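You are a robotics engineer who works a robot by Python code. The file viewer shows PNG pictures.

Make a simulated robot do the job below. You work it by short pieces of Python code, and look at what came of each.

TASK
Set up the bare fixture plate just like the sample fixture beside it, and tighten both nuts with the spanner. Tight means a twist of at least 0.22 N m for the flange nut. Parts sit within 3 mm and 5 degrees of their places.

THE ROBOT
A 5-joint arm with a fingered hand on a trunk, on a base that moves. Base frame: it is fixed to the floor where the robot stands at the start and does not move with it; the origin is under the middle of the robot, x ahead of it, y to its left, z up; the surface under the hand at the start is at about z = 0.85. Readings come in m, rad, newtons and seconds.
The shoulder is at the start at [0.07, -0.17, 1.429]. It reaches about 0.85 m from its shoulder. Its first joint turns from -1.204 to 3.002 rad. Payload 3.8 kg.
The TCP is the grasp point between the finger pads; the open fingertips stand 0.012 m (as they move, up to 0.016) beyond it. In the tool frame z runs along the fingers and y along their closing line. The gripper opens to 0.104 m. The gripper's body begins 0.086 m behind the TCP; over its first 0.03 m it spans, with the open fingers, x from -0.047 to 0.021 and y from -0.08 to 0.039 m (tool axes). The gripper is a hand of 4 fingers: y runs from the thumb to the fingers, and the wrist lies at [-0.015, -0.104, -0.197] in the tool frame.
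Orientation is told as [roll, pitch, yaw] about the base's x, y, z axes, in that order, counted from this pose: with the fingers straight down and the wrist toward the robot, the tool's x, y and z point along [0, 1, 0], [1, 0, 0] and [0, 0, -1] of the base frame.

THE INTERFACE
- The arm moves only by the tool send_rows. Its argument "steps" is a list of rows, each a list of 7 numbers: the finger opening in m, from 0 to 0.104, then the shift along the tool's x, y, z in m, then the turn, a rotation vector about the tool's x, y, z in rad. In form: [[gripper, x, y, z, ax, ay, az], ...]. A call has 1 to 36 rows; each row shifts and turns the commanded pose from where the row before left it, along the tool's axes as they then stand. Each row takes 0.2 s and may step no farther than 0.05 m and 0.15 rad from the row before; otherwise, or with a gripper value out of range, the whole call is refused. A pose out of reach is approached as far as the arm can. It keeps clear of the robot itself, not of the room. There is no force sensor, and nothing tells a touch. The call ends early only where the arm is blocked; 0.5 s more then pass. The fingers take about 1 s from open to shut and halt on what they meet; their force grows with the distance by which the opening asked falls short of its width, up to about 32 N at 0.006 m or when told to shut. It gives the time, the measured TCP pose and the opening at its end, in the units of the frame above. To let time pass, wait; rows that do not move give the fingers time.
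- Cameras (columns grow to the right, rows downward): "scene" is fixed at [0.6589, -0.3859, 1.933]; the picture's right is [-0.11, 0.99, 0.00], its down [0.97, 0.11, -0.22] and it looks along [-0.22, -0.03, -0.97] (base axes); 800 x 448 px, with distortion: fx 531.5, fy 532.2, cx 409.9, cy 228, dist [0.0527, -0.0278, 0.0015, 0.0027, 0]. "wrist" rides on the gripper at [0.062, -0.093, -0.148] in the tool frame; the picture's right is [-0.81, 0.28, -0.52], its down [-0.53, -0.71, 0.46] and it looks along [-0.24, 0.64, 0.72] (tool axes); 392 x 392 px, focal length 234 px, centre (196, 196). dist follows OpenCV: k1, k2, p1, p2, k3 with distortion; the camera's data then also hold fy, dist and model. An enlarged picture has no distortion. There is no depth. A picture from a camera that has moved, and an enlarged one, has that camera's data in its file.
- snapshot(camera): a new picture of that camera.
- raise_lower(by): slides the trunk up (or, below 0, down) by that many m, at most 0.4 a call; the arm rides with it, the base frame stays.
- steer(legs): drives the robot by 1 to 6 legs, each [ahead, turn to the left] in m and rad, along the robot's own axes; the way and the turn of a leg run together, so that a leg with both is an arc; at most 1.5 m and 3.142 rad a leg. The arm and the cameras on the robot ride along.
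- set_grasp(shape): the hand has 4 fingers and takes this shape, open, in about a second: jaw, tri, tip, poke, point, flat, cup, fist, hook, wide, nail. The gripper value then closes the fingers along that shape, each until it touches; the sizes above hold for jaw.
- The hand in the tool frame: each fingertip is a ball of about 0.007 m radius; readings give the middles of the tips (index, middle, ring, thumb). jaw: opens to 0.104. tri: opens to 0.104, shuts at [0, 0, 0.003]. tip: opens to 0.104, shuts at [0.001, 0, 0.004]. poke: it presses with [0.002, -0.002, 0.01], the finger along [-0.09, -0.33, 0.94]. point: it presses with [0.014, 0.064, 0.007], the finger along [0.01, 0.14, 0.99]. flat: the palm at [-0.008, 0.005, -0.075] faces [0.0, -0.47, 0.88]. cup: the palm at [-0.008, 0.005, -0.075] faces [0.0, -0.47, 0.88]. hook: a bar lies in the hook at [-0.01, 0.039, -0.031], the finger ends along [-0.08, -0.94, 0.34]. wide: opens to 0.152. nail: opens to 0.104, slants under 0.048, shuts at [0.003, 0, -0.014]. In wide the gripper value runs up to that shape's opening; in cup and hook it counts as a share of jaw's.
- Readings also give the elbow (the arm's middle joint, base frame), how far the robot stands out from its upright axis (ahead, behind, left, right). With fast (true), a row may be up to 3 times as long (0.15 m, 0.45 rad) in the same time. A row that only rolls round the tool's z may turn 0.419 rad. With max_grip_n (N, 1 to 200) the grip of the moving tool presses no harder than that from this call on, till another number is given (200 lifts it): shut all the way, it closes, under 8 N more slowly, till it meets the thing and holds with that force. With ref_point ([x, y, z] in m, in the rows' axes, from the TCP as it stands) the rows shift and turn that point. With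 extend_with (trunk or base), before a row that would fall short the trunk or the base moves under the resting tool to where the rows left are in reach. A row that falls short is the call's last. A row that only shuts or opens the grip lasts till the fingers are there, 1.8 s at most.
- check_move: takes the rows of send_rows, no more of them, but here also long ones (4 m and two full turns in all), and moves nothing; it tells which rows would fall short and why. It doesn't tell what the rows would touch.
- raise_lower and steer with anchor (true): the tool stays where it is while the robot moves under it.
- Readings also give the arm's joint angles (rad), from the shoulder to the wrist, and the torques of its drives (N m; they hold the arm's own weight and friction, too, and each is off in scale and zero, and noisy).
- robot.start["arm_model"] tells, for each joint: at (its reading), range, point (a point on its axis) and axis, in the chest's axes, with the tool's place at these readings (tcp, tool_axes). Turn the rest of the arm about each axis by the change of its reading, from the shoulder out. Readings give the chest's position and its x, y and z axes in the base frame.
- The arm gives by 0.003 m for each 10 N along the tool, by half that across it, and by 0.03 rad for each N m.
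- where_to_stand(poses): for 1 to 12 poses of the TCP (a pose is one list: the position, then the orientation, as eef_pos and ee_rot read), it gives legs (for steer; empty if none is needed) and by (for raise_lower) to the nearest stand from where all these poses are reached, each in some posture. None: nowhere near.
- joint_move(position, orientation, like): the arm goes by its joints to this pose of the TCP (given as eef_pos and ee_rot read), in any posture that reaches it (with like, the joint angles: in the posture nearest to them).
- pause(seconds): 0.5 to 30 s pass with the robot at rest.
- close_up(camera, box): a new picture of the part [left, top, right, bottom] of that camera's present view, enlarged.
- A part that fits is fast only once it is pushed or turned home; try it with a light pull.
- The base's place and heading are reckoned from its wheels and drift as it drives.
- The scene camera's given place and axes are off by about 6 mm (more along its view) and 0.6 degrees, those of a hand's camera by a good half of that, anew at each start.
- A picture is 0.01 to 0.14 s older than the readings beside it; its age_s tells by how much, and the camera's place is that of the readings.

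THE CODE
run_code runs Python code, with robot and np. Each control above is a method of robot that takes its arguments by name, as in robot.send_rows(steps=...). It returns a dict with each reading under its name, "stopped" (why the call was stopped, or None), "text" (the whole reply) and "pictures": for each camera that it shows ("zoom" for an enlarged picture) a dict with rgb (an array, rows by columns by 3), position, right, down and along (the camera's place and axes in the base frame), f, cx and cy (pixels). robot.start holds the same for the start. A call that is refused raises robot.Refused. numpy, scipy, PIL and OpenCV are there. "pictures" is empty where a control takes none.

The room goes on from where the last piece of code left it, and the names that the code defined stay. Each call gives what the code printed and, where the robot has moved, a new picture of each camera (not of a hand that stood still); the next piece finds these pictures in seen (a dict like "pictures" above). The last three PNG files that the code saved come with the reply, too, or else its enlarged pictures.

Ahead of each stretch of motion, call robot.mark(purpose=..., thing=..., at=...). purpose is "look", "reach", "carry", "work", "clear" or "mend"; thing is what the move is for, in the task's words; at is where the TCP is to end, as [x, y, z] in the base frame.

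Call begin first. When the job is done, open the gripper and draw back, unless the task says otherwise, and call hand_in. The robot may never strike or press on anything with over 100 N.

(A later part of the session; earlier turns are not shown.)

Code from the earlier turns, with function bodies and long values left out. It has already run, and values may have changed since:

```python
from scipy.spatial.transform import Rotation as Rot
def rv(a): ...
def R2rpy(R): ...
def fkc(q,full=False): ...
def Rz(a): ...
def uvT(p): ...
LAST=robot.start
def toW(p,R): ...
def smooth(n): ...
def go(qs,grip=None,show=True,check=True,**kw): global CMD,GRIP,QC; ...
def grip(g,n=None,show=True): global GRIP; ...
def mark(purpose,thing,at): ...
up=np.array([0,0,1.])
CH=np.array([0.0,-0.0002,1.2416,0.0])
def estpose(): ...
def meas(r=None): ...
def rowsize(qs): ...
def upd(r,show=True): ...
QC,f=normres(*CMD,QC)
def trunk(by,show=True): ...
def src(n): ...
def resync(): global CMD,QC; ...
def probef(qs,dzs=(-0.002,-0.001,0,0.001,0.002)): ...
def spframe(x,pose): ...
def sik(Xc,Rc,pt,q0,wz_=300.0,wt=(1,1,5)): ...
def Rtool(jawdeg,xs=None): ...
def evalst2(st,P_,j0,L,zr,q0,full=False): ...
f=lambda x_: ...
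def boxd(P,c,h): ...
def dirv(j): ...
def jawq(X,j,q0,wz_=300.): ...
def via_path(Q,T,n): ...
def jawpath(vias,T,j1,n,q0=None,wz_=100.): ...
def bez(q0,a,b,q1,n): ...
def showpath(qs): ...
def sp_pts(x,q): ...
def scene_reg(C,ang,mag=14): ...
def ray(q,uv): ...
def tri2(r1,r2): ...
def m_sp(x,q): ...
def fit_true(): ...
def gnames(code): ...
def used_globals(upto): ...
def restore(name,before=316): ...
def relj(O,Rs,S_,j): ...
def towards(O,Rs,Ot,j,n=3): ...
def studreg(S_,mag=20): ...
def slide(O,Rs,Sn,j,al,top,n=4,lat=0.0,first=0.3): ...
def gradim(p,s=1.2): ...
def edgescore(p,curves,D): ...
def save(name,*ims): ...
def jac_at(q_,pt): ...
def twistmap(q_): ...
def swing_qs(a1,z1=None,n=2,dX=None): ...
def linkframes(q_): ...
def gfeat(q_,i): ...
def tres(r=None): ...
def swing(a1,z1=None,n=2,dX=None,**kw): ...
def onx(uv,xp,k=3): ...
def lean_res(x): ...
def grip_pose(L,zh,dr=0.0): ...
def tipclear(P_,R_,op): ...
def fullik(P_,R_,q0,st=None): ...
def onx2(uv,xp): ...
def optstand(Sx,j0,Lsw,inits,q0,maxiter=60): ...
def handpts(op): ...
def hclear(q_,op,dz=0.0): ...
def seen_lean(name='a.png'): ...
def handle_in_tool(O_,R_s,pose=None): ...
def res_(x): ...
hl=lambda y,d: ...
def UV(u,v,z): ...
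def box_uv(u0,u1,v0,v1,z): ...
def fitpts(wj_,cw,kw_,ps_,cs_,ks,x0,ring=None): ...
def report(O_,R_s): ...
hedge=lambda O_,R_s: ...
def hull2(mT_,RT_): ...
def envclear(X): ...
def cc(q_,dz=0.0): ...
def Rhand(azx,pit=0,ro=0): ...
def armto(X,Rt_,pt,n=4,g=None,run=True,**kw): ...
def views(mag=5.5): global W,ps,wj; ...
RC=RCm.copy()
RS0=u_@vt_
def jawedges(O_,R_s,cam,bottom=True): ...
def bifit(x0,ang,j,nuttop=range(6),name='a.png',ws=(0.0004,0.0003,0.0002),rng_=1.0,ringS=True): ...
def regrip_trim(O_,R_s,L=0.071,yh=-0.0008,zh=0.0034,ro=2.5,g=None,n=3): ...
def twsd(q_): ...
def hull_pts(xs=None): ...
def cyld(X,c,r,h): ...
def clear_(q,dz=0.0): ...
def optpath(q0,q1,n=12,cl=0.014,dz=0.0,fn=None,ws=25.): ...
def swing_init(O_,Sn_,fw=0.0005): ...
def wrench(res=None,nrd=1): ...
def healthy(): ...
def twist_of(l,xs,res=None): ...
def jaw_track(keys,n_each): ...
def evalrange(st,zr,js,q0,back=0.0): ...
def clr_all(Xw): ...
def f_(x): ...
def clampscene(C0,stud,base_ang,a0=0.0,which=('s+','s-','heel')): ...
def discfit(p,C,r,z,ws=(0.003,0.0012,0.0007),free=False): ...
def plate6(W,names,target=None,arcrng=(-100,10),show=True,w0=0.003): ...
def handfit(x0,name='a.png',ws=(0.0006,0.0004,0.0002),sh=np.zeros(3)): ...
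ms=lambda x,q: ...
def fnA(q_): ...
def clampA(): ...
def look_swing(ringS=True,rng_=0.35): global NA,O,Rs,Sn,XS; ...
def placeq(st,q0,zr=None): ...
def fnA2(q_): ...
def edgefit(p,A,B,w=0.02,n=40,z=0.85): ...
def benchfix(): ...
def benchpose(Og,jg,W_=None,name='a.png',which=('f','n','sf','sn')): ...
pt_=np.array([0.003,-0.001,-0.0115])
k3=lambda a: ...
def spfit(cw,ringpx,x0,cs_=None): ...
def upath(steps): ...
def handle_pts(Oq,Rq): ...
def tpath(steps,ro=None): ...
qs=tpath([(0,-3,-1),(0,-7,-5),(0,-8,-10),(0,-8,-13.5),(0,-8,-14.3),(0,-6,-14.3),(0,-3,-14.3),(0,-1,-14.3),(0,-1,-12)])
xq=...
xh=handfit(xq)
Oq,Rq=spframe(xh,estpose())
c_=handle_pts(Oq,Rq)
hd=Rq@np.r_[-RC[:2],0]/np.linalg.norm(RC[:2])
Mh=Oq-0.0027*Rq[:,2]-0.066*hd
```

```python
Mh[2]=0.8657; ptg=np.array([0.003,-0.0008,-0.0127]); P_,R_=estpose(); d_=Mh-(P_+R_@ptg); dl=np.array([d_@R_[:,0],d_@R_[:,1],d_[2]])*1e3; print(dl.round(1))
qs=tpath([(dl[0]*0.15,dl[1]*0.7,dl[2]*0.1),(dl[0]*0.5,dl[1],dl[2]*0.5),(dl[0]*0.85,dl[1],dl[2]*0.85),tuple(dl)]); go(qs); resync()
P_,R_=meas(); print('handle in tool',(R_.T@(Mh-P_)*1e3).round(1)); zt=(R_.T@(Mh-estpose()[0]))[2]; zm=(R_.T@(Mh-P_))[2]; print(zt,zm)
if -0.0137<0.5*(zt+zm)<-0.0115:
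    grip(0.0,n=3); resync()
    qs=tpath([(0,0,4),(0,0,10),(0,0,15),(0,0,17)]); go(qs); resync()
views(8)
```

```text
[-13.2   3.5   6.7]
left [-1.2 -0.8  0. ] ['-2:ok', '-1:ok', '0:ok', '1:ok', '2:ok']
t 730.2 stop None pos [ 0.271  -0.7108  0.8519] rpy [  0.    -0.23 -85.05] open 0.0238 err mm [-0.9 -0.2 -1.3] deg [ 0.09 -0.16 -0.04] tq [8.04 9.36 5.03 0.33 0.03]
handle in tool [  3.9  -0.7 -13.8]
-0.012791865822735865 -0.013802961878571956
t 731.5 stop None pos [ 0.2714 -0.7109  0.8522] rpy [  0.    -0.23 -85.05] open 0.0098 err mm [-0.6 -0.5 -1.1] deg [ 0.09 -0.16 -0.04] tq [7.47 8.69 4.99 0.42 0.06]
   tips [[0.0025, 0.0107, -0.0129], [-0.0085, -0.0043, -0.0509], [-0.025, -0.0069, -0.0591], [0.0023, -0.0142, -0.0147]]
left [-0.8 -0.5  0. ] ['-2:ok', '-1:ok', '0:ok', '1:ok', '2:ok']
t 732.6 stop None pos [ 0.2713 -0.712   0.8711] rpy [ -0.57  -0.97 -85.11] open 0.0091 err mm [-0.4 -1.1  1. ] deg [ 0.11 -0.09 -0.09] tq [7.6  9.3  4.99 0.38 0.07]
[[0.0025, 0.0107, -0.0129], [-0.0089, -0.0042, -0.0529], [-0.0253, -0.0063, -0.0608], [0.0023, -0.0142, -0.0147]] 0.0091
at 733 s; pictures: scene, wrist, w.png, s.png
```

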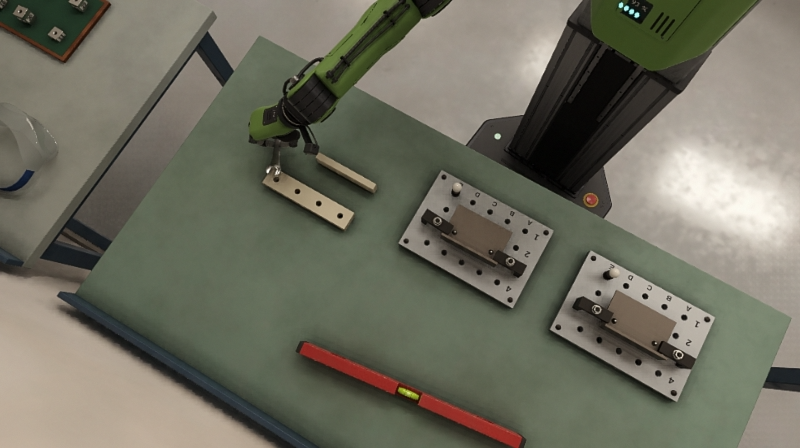

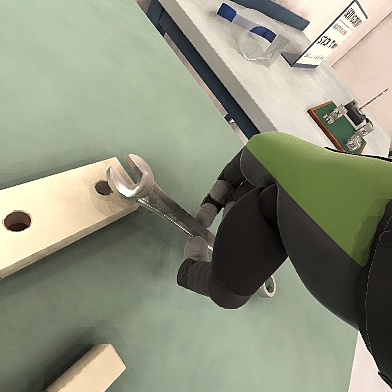

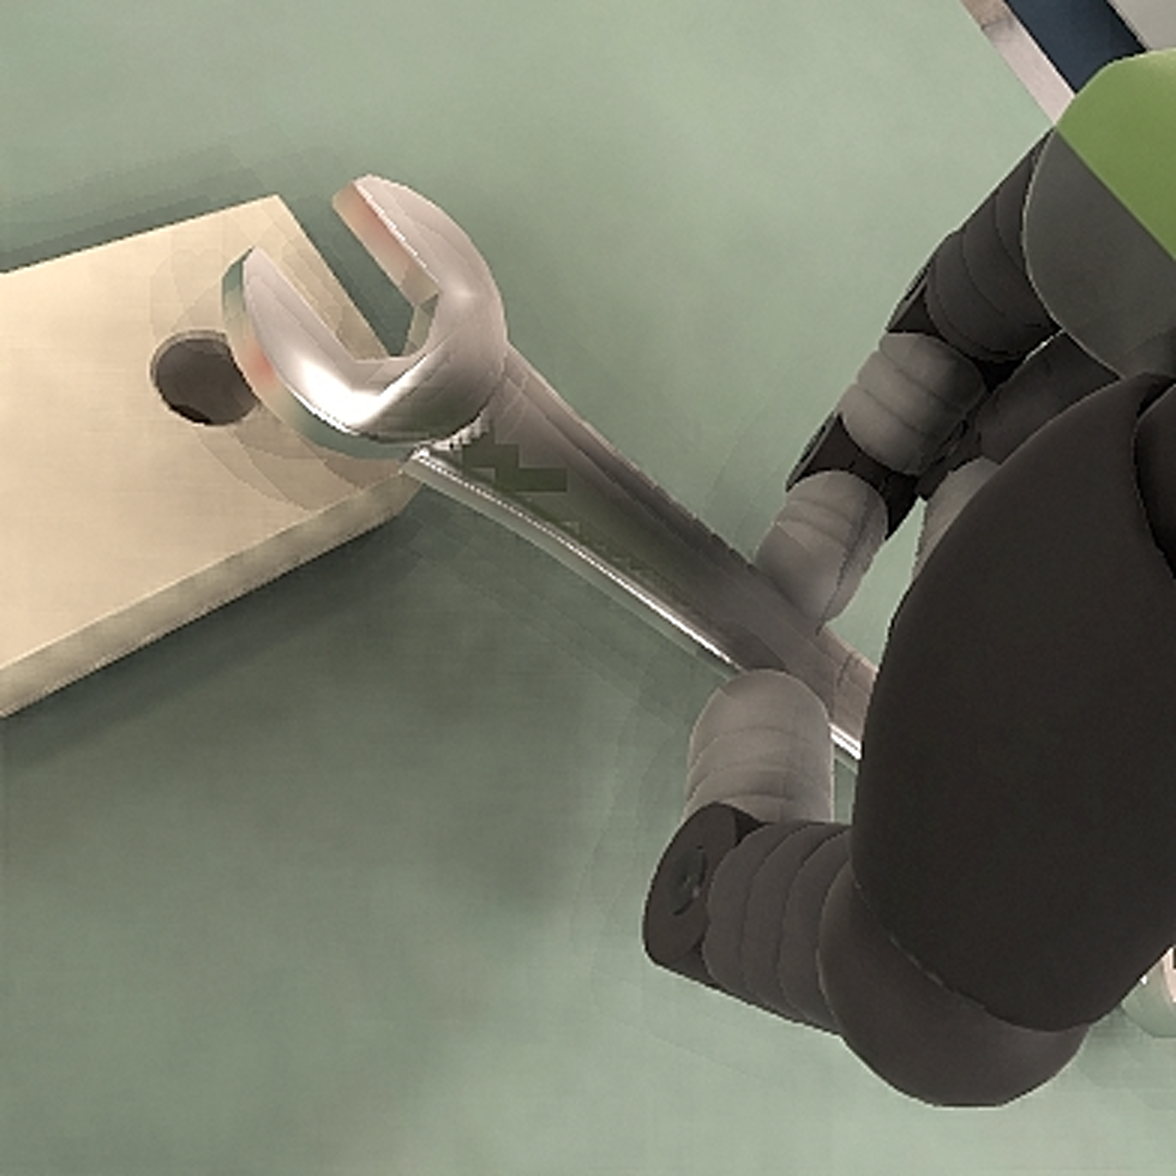

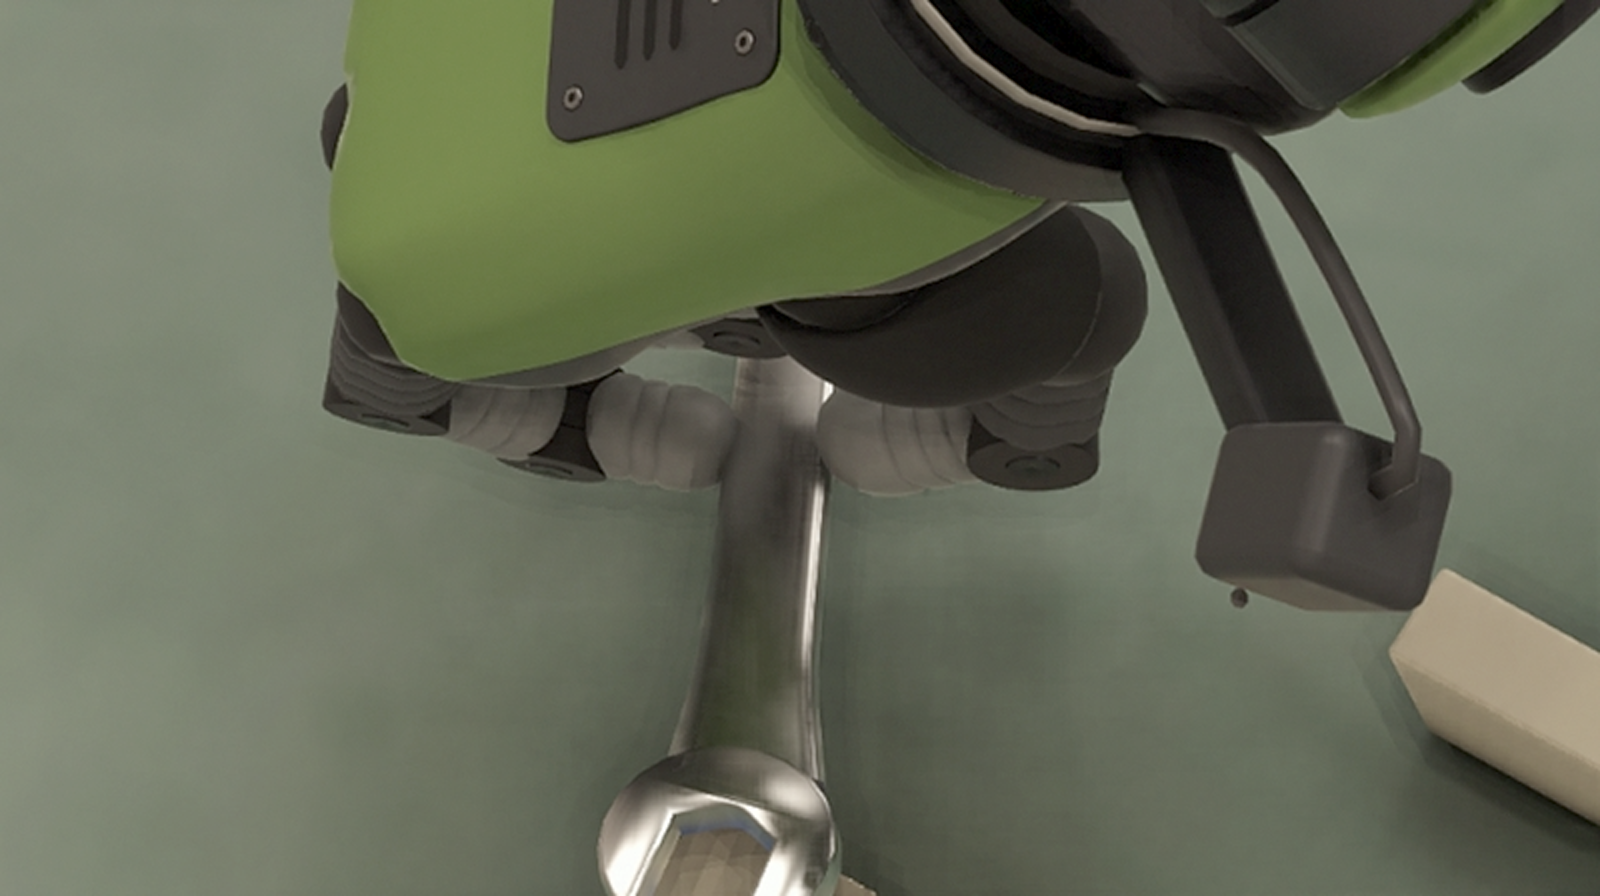

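```python
xq,Oq,Rq=spfit([(355,181),(441,291),(356,362),(256,249)],np.array([267.0,288.5]),np.r_[0.068,0.002,-0.032,np.radians([-15,13,2])])
c_=handle_pts(Oq,Rq)
r=upd(robot.send_rows(steps=[[0.0,0,0,0,0,0,0]]*3,max_grip_n=12)); resync()
views(8)
```

```text
[ 0.2  0.1  0.1  1.4 -1.2  0.7  0.7 -1.8  0.2 -0.4]
in tool [ 66.1  -4.3 -32.9] [-2.7 14.7 -0.3] jaw [ 0.3374 -0.7009  0.9026] ring [ 0.191  -0.7157  0.8674] handle az 5.8 pitch 14.1 face tilt 14.6
handle pt tool [  3.    1.3 -13.8] z 0.8842
handle pt tool [  3.   -3.4 -13.6] z 0.8839
handle pt tool [  3.   -8.1 -13.3] z 0.8836
t 733.7 stop None pos [ 0.2712 -0.7118  0.8709] rpy [ -0.57  -0.97 -85.11] open 0.0043 err mm [-0.7 -0.7  0.7] deg [ 0.12 -0.09 -0.08] tq [7.97 9.14 5.19 0.47 0.08]
[[0.0048, 0.007, -0.015], [-0.0092, -0.0025, -0.0575], [-0.0255, -0.0056, -0.0645], [0.0028, -0.013, -0.0142]] 0.0043
at 734 s; pictures: scene, wrist, w.png, s.png
```

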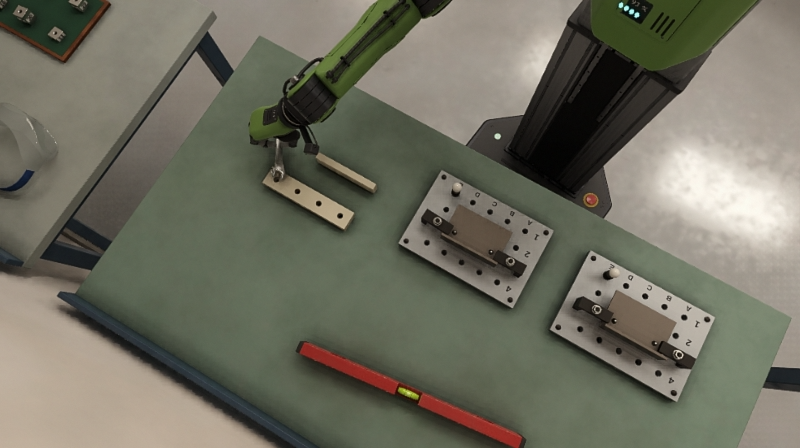

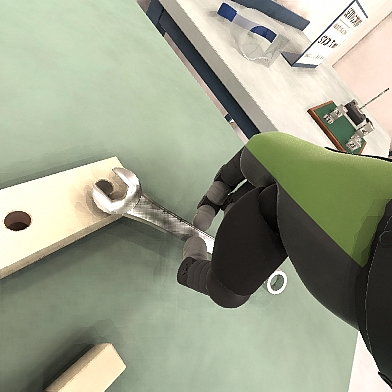

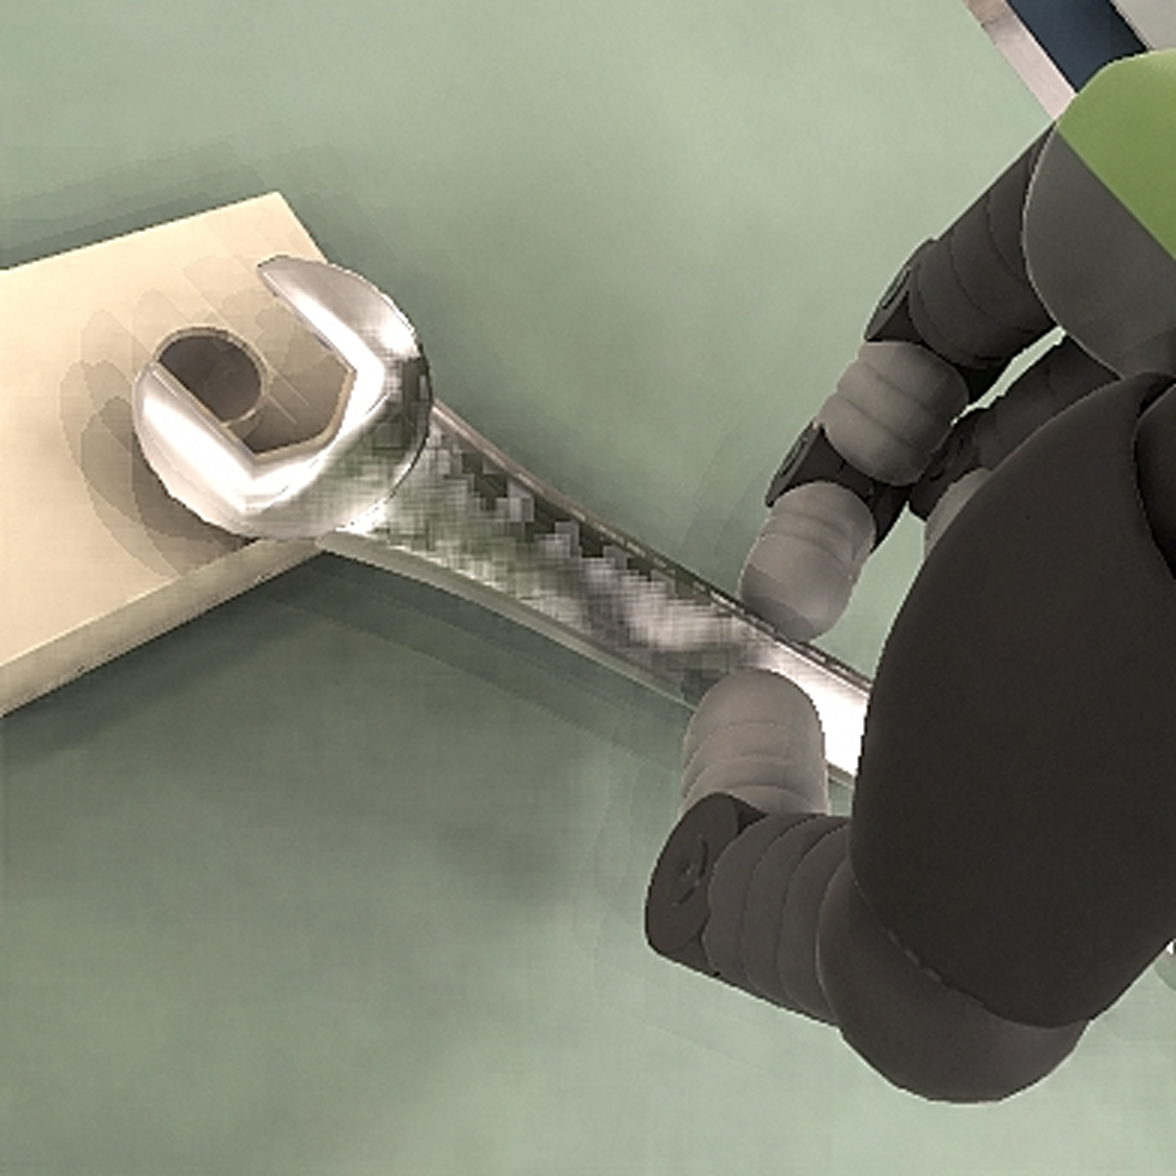

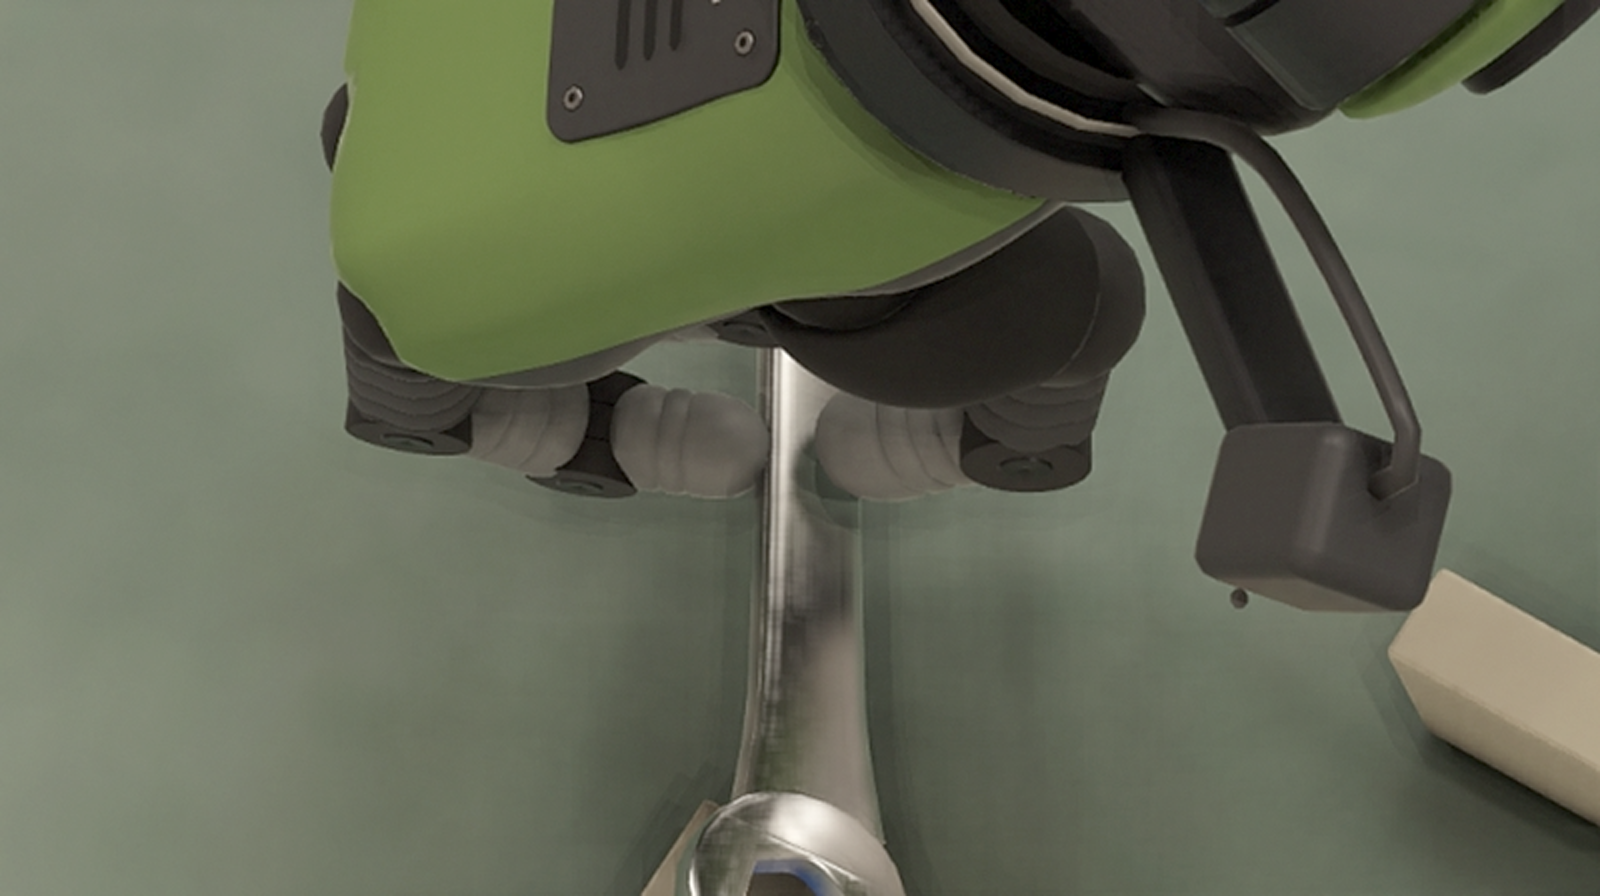

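```python
xq,Oq,Rq=spfit([(258,267),(357,371),(259,455),(160,360)],np.array([277.0,283.5]),np.r_[0.069,-0.005,-0.012,np.radians([-48,2,0])])
c_=handle_pts(Oq,Rq)
xh=handfit(xq); Oq,Rq=spframe(xh,estpose()); c_=handle_pts(Oq,Rq); print(Oq,Oq+Rq@RC)
```

```text
[ 0.7  1.1  0.  -0.5 -0.2 -0.  -0.6 -0.6  0.1 -0.1]
in tool [ 69.3  -8.1 -16. ] [-45.5   5.3  -1.8] jaw [ 0.34   -0.6969  0.8854] ring [ 0.1904 -0.7182  0.8776] handle az 8.6 pitch 3.4 face tilt 46.7
handle pt tool [  3.    1.3 -12.8] z 0.883
handle pt tool [ 3.  -2.  -9.4] z 0.8796
handle pt tool [ 3.  -5.3 -6.1] z 0.8762
in tool [ 68.4  -9.7 -15.8] [-44.3   6.   -2.9]
handle (y,z) at index [-2.9 -9.4] thumb [-2.1 -8.7] middle [-1.3 -8. ] jaw x 68.7 roll -44.3
handle pt tool [  3.    1.1 -12.1] z 0.8823
handle pt tool [ 3.  -2.2 -8.8] z 0.879
handle pt tool [ 3.  -5.6 -5.5] z 0.8756
[ 0.3391 -0.6955  0.8852] [ 0.19   -0.7199  0.8766]
at 734 s; pictures: a.png
```

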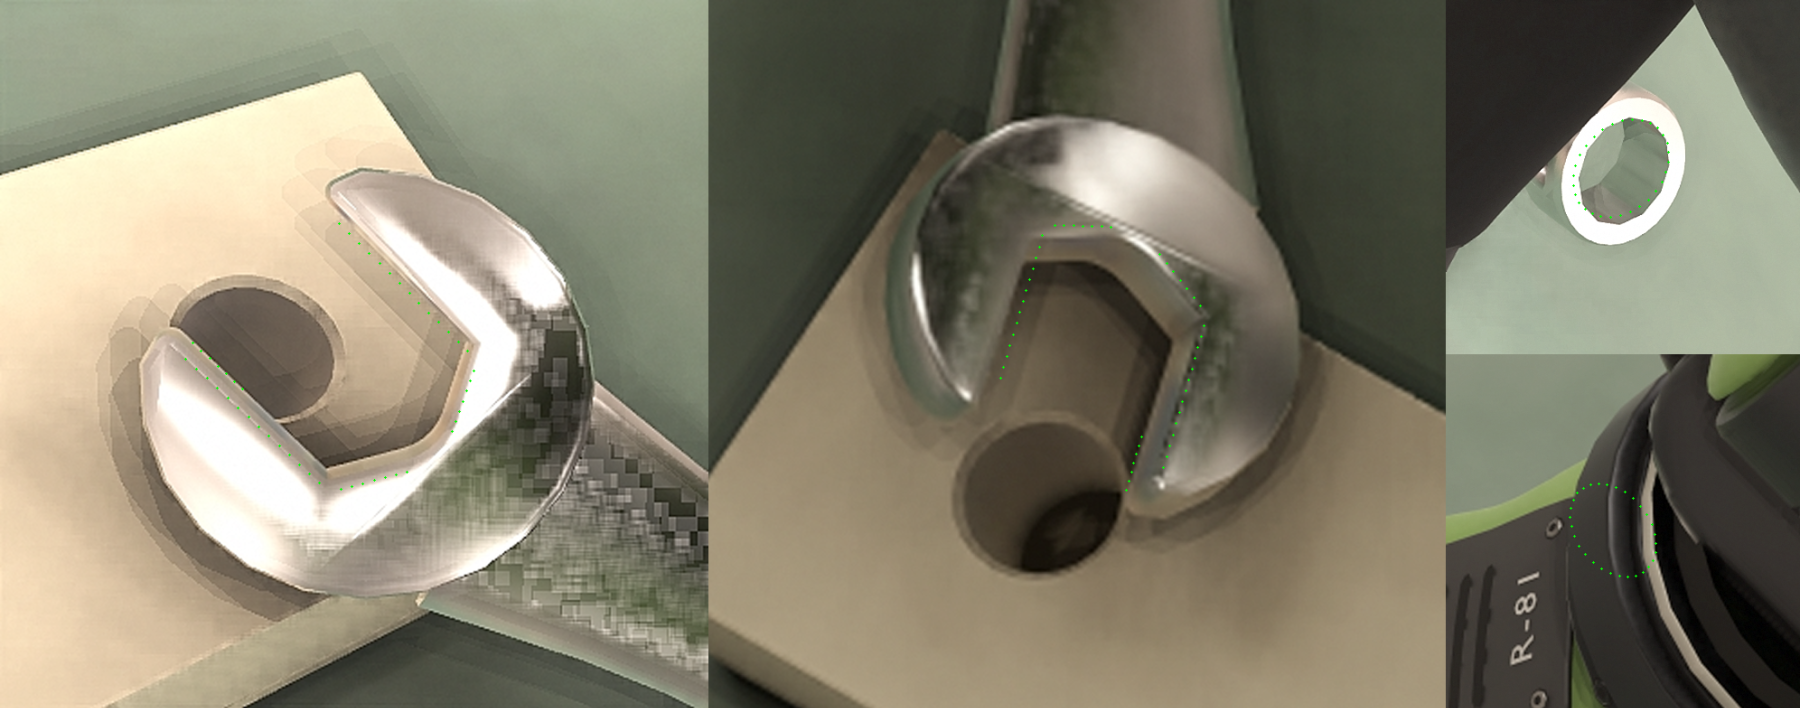

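```python
XSn=np.r_[0.0689,-0.0088,-0.0159,np.radians([-45.0,5.6,-2.3])]
Rin=rv(XSn[3:])@RS0; hS=np.r_[-RC[:2],0]/np.linalg.norm(RC[:2]); BS=np.c_[hS,np.cross([0,0,1.],hS),[0,0,1.]]   # handle, left, normal in the spanner frame
def Rsp(az,tilt,pit=1.2):
    # tilt>0: the right-hand (index side) edge is up
    return Rz(np.radians(az))@rv([0,-np.radians(pit),0])@rv([-np.radians(tilt),0,0])@BS.T
print('check present',np.degrees(Rot.from_matrix(Rsp(8.6,46.5,3.4)@Rq.T).as_rotvec()).round(1))
ctr=np.array([0.003,-0.002,-0.0092])
for tl in (62,68,72):
  for az in (-23,-12,-3):
    Rh=Rsp(az,tl)@Rin.T; C_=UV(-0.680,0.150,0.863); q_,cz,e_=fullik(C_-Rh@ctr,Rh,np.array([0.1,0.8,1.3,-1.2,1.3]))
    print(tl,az,np.degrees(R2rpy(Rh)).round(0),'chest %.3f'%cz,q_.round(2),e_.round(1))
print(LAST['trunk travel left (down, up)'],LAST['elbow'],LAST['stands out']); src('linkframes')
```

```text
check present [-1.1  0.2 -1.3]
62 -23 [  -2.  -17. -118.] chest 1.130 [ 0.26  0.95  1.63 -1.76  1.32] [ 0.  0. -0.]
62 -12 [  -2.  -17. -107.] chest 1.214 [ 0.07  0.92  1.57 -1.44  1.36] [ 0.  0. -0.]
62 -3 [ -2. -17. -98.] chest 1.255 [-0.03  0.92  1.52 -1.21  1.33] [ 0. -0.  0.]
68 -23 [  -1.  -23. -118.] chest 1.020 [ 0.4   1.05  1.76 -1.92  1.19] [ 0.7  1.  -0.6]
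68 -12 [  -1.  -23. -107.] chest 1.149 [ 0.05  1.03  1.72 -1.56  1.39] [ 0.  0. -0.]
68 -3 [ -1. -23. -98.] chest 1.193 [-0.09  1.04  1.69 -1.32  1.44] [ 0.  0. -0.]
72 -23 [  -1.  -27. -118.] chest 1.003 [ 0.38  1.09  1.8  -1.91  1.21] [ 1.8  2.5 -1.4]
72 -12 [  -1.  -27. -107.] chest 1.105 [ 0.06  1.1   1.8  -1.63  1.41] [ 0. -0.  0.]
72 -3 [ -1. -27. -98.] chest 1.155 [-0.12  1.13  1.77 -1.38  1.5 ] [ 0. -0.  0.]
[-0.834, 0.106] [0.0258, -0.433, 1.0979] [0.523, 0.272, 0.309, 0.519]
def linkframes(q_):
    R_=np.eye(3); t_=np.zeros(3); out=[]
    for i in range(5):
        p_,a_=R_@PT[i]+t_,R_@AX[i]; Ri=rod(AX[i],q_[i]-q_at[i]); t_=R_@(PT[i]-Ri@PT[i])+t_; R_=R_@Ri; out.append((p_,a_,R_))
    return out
at 734 s; pictures: none, as the robot has not moved
```

```python
AZF=-11.0; TLF=69.0
Rh=Rsp(AZF,TLF)@Rin.T; C_=UV(-0.682,0.150,0.8635); qF,czF,e_=fullik(C_-Rh@ctr,Rh,np.array([0.05,1.03,1.72,-1.56,1.39])); print(qF.round(2),czF,np.degrees(R2rpy(Rh)).round(1))
A_=Rz(CH[3])
for nm,q_,cz in (('now',QC,CH[2]),('final',qF,czF)):
    print(nm,[(np.r_[uvT(np.r_[CH[:2],cz]+A_@p_),cz+p_[2]]).round(3) for p_,a_,R__ in linkframes(q_)])
# arm pose to take at the present trunk height; the trunk then lowers the hand to 25 mm over the end pose
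by=round(czF-CH[2],3); print(by)
P1=C_+0.025*up; q1,e_,d_=sik(A_.T@(P1-np.r_[CH[:2],czF]),A_.T@Rh,ctr,qF); print(q1.round(2),e_.round(1))
qs=[QC+(q1-QC)*s_ for s_ in smooth(12)]
for q_ in qs:
    P_,R_=toW(*fkc(q_)); print((P_+R_@ctr).round(3),uvT(P_).round(3),np.degrees(R2rpy(R_)).round(0))
print(probef(qs),rowsize(qs))
```

```text
[ 0.03  1.05  1.73 -1.54  1.41] 1.1457990049433966 [  -1.   -23.9 -106.1]
now [array([-0.13 , -0.161,  1.381]), array([-0.198, -0.17 ,  1.381]), array([-0.383, -0.133,  1.097]), array([-0.454,  0.141,  1.065]), array([-0.484,  0.157,  1.022])]
final [array([-0.13 , -0.161,  1.146]), array([-0.198, -0.17 ,  1.146]), array([-0.494, -0.17 ,  0.977]), array([-0.515,  0.113,  0.994]), array([-0.563,  0.119,  0.967])]
-0.235
[ 0.06  1.07  1.76 -1.6   1.38] [-1.5 -1.1  0. ]
[ 0.27  -0.714  0.886] [-0.55   0.202] [ -1.  -2. -86.]
[ 0.262 -0.725  0.899] [-0.563  0.199] [ -1.  -3. -87.]
[ 0.251 -0.738  0.918] [-0.58   0.194] [ -2.  -5. -89.]
[ 0.238 -0.753  0.941] [-0.599  0.188] [ -3.  -7. -91.]
[ 0.225 -0.768  0.967] [-0.619  0.182] [ -3.  -9. -94.]
[ 0.212 -0.782  0.995] [-0.637  0.175] [ -4. -12. -96.]
[ 0.199 -0.793  1.025] [-0.652  0.169] [ -4. -15. -98.]
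[ 0.189 -0.802  1.053] [-0.665  0.162] [  -3.  -18. -101.]
[ 0.18  -0.809  1.078] [-0.675  0.157] [  -3.  -21. -103.]
[ 0.173 -0.813  1.1  ] [-0.682  0.152] [  -3.  -23. -104.]
[ 0.169 -0.816  1.115] [-0.686  0.149] [  -2.  -25. -105.]
[ 0.166 -0.817  1.124] [-0.688  0.147] [  -2.  -25. -106.]
['-2:ok', '-1:ok', '0:ok', '1:ok', '2:ok'] (np.float64(0.0345), np.float64(0.066))
at 734 s; pictures: scene, wrist
```

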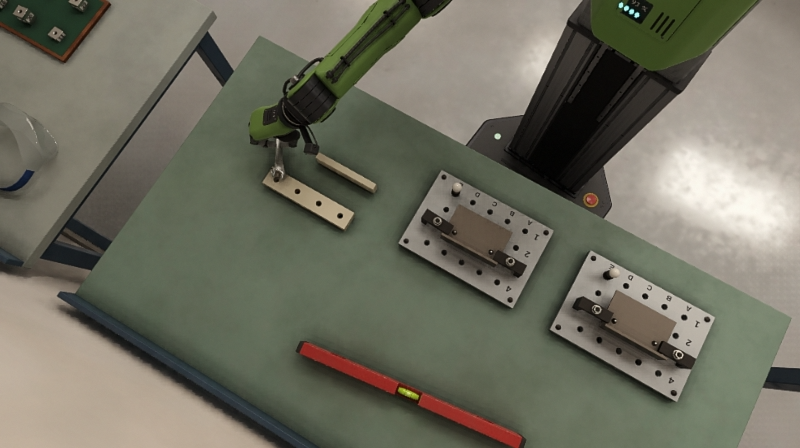

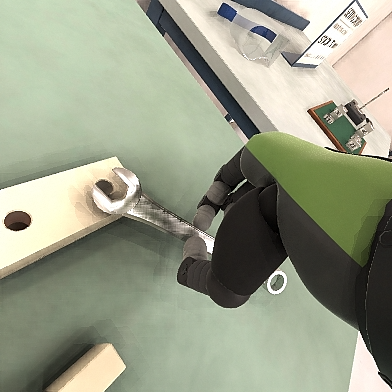

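```python
mark('mend','spanner, on edge at its old place',C_-Rh@ctr)
P1=UV(-0.615,0.170,0.8635+0.035); q1,e_,d_=sik(A_.T@(P1-np.r_[CH[:2],czF]),A_.T@Rsp(-5,TLF)@Rin.T,ctr,qF); print(q1.round(2),e_.round(1))
qs=[QC+(q1-QC)*s_ for s_ in smooth(11)]
for q_ in qs[:3]+qs[-1:]:
    P_,R_=toW(*fkc(q_)); Xw=P_+hull_pts(XSn)[:-10]@R_.T; print((P_+R_@ctr).round(3),uvT(P_).round(3),np.degrees(R2rpy(R_)).round(0),{k:round(v*1e3) for k,v in envclear(Xw).items() if v<0.04})
pf=probef(qs); print(pf,rowsize(qs)); assert pf[2].endswith('ok')
go(qs); resync(); ft=np.array(LAST['fingertips']); print(ft[0],ft[3])
assert 0.0175<ft[0,1]-ft[3,1]<0.024
r=trunk(by); resync(); print(LAST['chest position'],CH)
views(8)
```

```text
[ 0.08  1.01  1.96 -1.7   1.31] [ 0.7  0.5 -0. ]
[ 0.272 -0.714  0.888] [-0.549  0.204] [ -1.  -2. -86.] {'rack': 9, 'bench': 23}
[ 0.267 -0.723  0.906] [-0.559  0.203] [ -1.  -3. -87.] {'rack': 26}
[ 0.26  -0.734  0.931] [-0.573  0.201] [ -2.  -5. -88.] {}
[ 0.212 -0.764  1.134] [-0.621  0.168] [  -1.  -23. -100.] {}
['-2:ok', '-1:ok', '0:ok', '1:ok', '2:ok'] (np.float64(0.0348), np.float64(0.06))
t 736.5 stop None pos [ 0.207  -0.7683  1.1254] rpy [  -0.4   -23.2  -100.29] open 0.0009 err mm [-0.5  0.  -0.7] deg [ 0.06 -0.14 -0.15] tq [ 7.46 12.78  3.42  0.23  0.05]
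[ 0.0035  0.0062 -0.0125] [ 0.0037 -0.0085 -0.0158]
Traceback (most recent call last):
  File "code478", line 8, in <module>
    assert 0.0175<ft[0,1]-ft[3,1]<0.024
           ^^^^^^^^^^^^^^^^^^^^^^^^^^^^
AssertionError
at 737 s; pictures: scene, wrist
```

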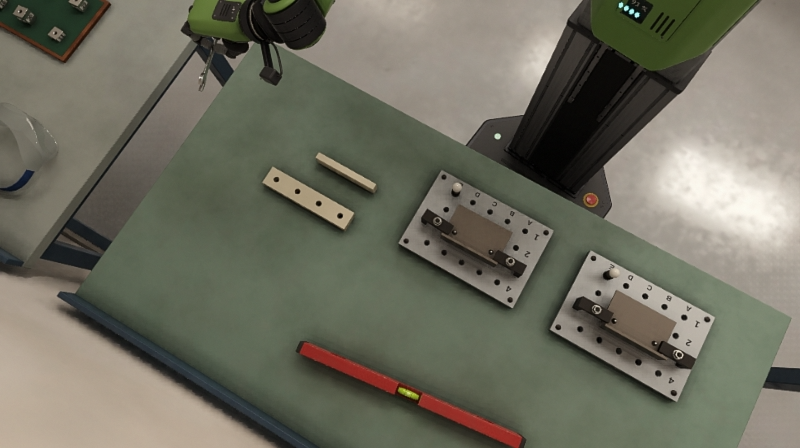

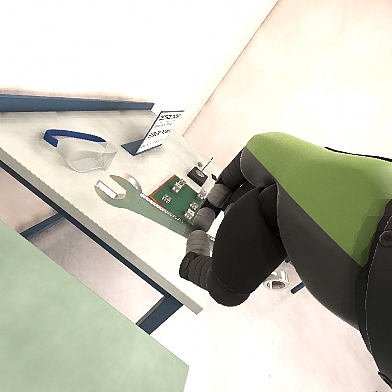

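```python
views(8)
```

```text
[[0.0035, 0.0062, -0.0125], [-0.0083, -0.0022, -0.0595], [-0.025, -0.0043, -0.0656], [0.0037, -0.0085, -0.0158]] 0.0009
at 737 s; pictures: w.png, s.png
```

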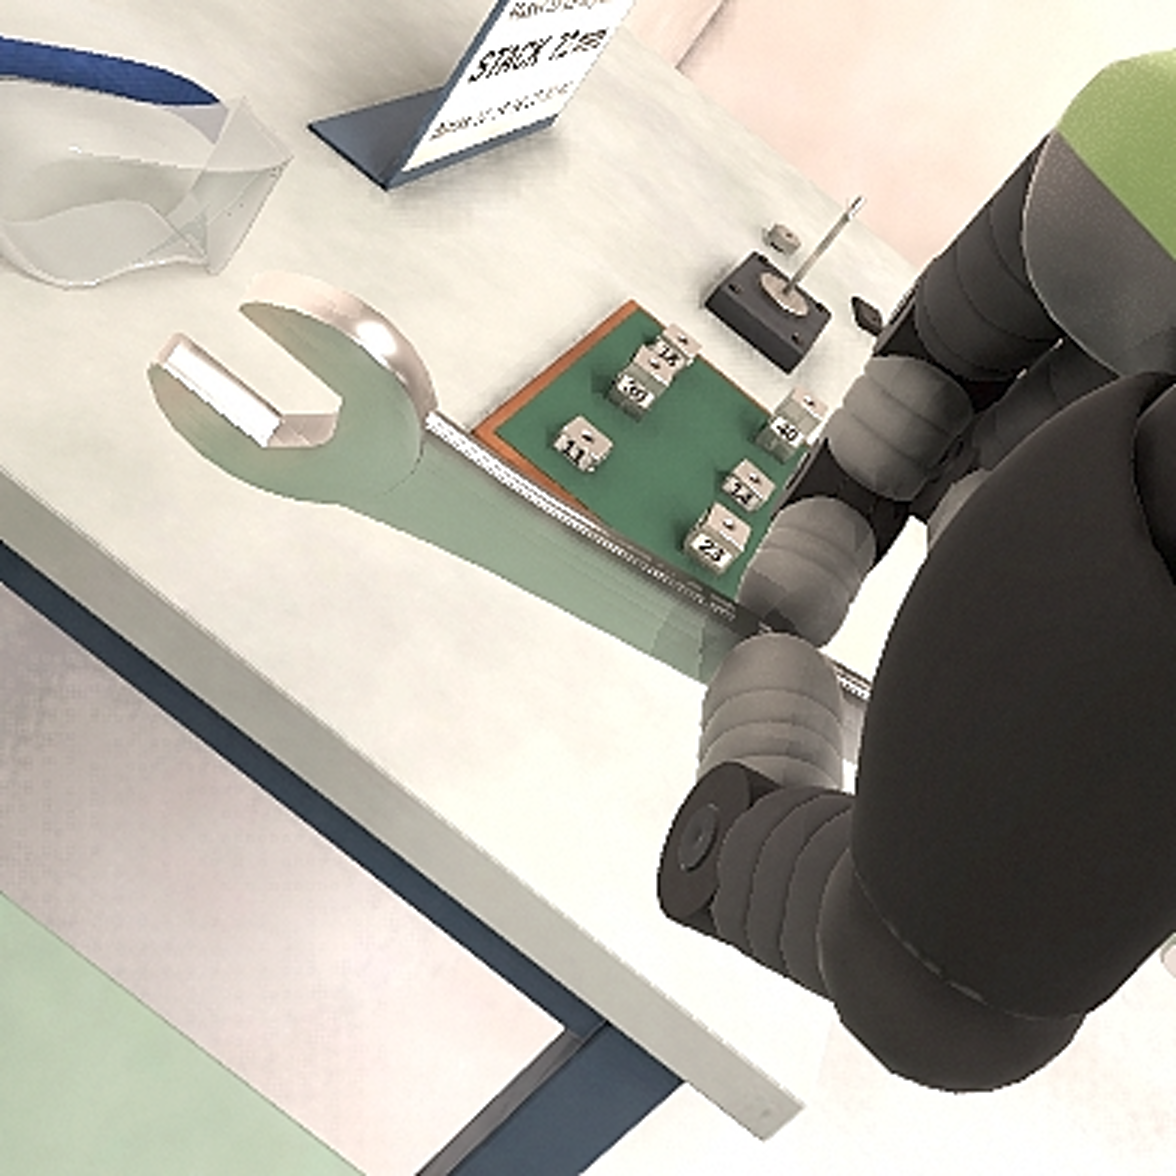

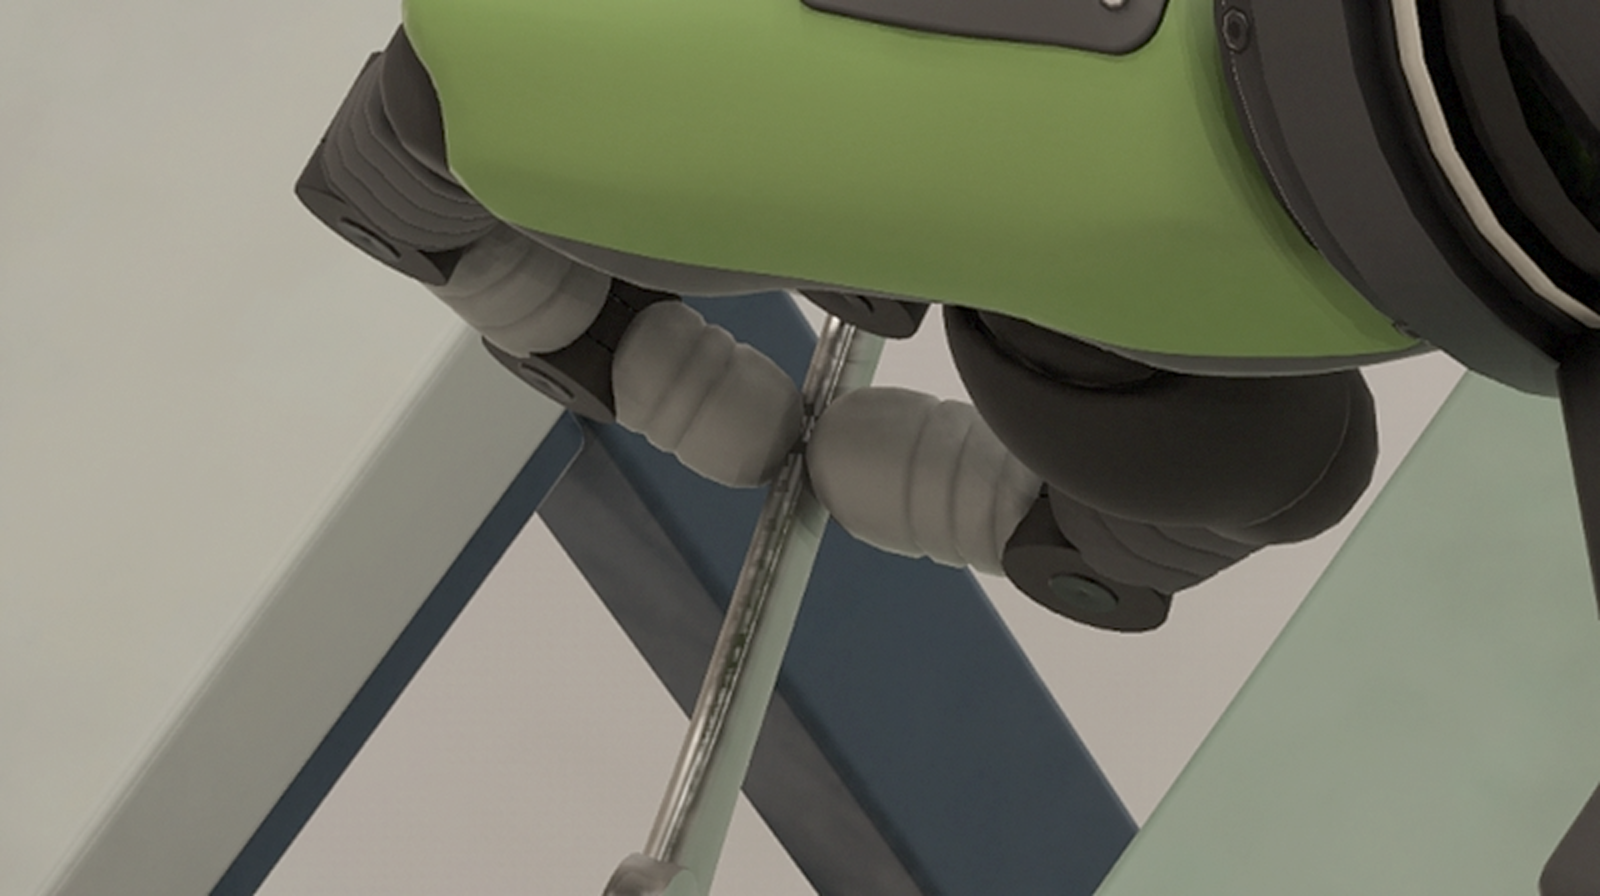

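```python
xq,Oq,Rq=spfit([(240,308),(339,402),(268,446),(160,362)],np.array([275.0,279.0]),np.r_[0.069,-0.005,-0.011,np.radians([-85,2,0])])
c_=handle_pts(Oq,Rq)
def lows(Oq,Rq):
    a_=np.radians(np.linspace(40,320,29)); head=Oq+np.vstack([np.c_[0.0145*np.cos(a_)-0.0015,0.0145*np.sin(a_),np.full(29,z_)] for z_ in (0,-0.0053)])@Rq.T
    a_=np.linspace(0,2*np.pi,24); ring=Oq+np.vstack([RC+np.c_[0.011*np.cos(a_),0.011*np.sin(a_),np.full(24,z_)] for z_ in (0,-0.009)])@Rq.T
    h_,r_=head[head[:,2].argmin()],ring[ring[:,2].argmin()]; print('head low',h_.round(4),uvT(h_).round(3),'ring low',r_.round(4),uvT(r_).round(3)); return h_,r_
h_,r_=lows(Oq,Rq); lo=min(h_[2],r_[2]); print('after trunk',lo+by)
assert lo+by>0.862
r=trunk(by); resync(); print(LAST['chest position'],CH)
views(8)
```

```text
[-1.1  1.   1.6 -1.6 -0.6 -0.5  0.2  0.9 -0.1  0.2]
in tool [ 69.1  -8.2 -13.3] [-82.8   7.   -1.9] jaw [ 0.2775 -0.7682  1.1345] ring [ 0.1267 -0.756   1.1319] handle az -4.0 pitch 0.8 face tilt 106.2
handle pt tool [  2.8   1.4 -13.4] z 1.1388
handle pt tool [ 3.   0.9 -8.7] z 1.1343
handle pt tool [ 3.2  0.3 -4.1] z 1.1298
head low [ 0.2747 -0.7721  1.1202] [-0.598  0.231] ring low [ 0.1257 -0.759   1.1213] [-0.645  0.09 ]
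after trunk 0.8851710768552495
t 739.7 stop None pos [ 0.2068 -0.7676  0.8916] rpy [  -0.4   -23.2  -100.29] open 0.0 err mm [-0.4  0.5  0.4] deg [ 0.05 -0.14 -0.15] tq [ 6.72 12.07  2.7   0.4   0.13]
[0.0792, -0.0641, 1.1473] [ 0.0926 -0.0645  1.146  -0.5333]
[[0.0035, 0.0043, -0.0124], [-0.0083, -0.0022, -0.0595], [-0.025, -0.0043, -0.0656], [0.0029, -0.0099, -0.0166]] 0.0
at 740 s; pictures: scene, wrist, w.png, s.png
```

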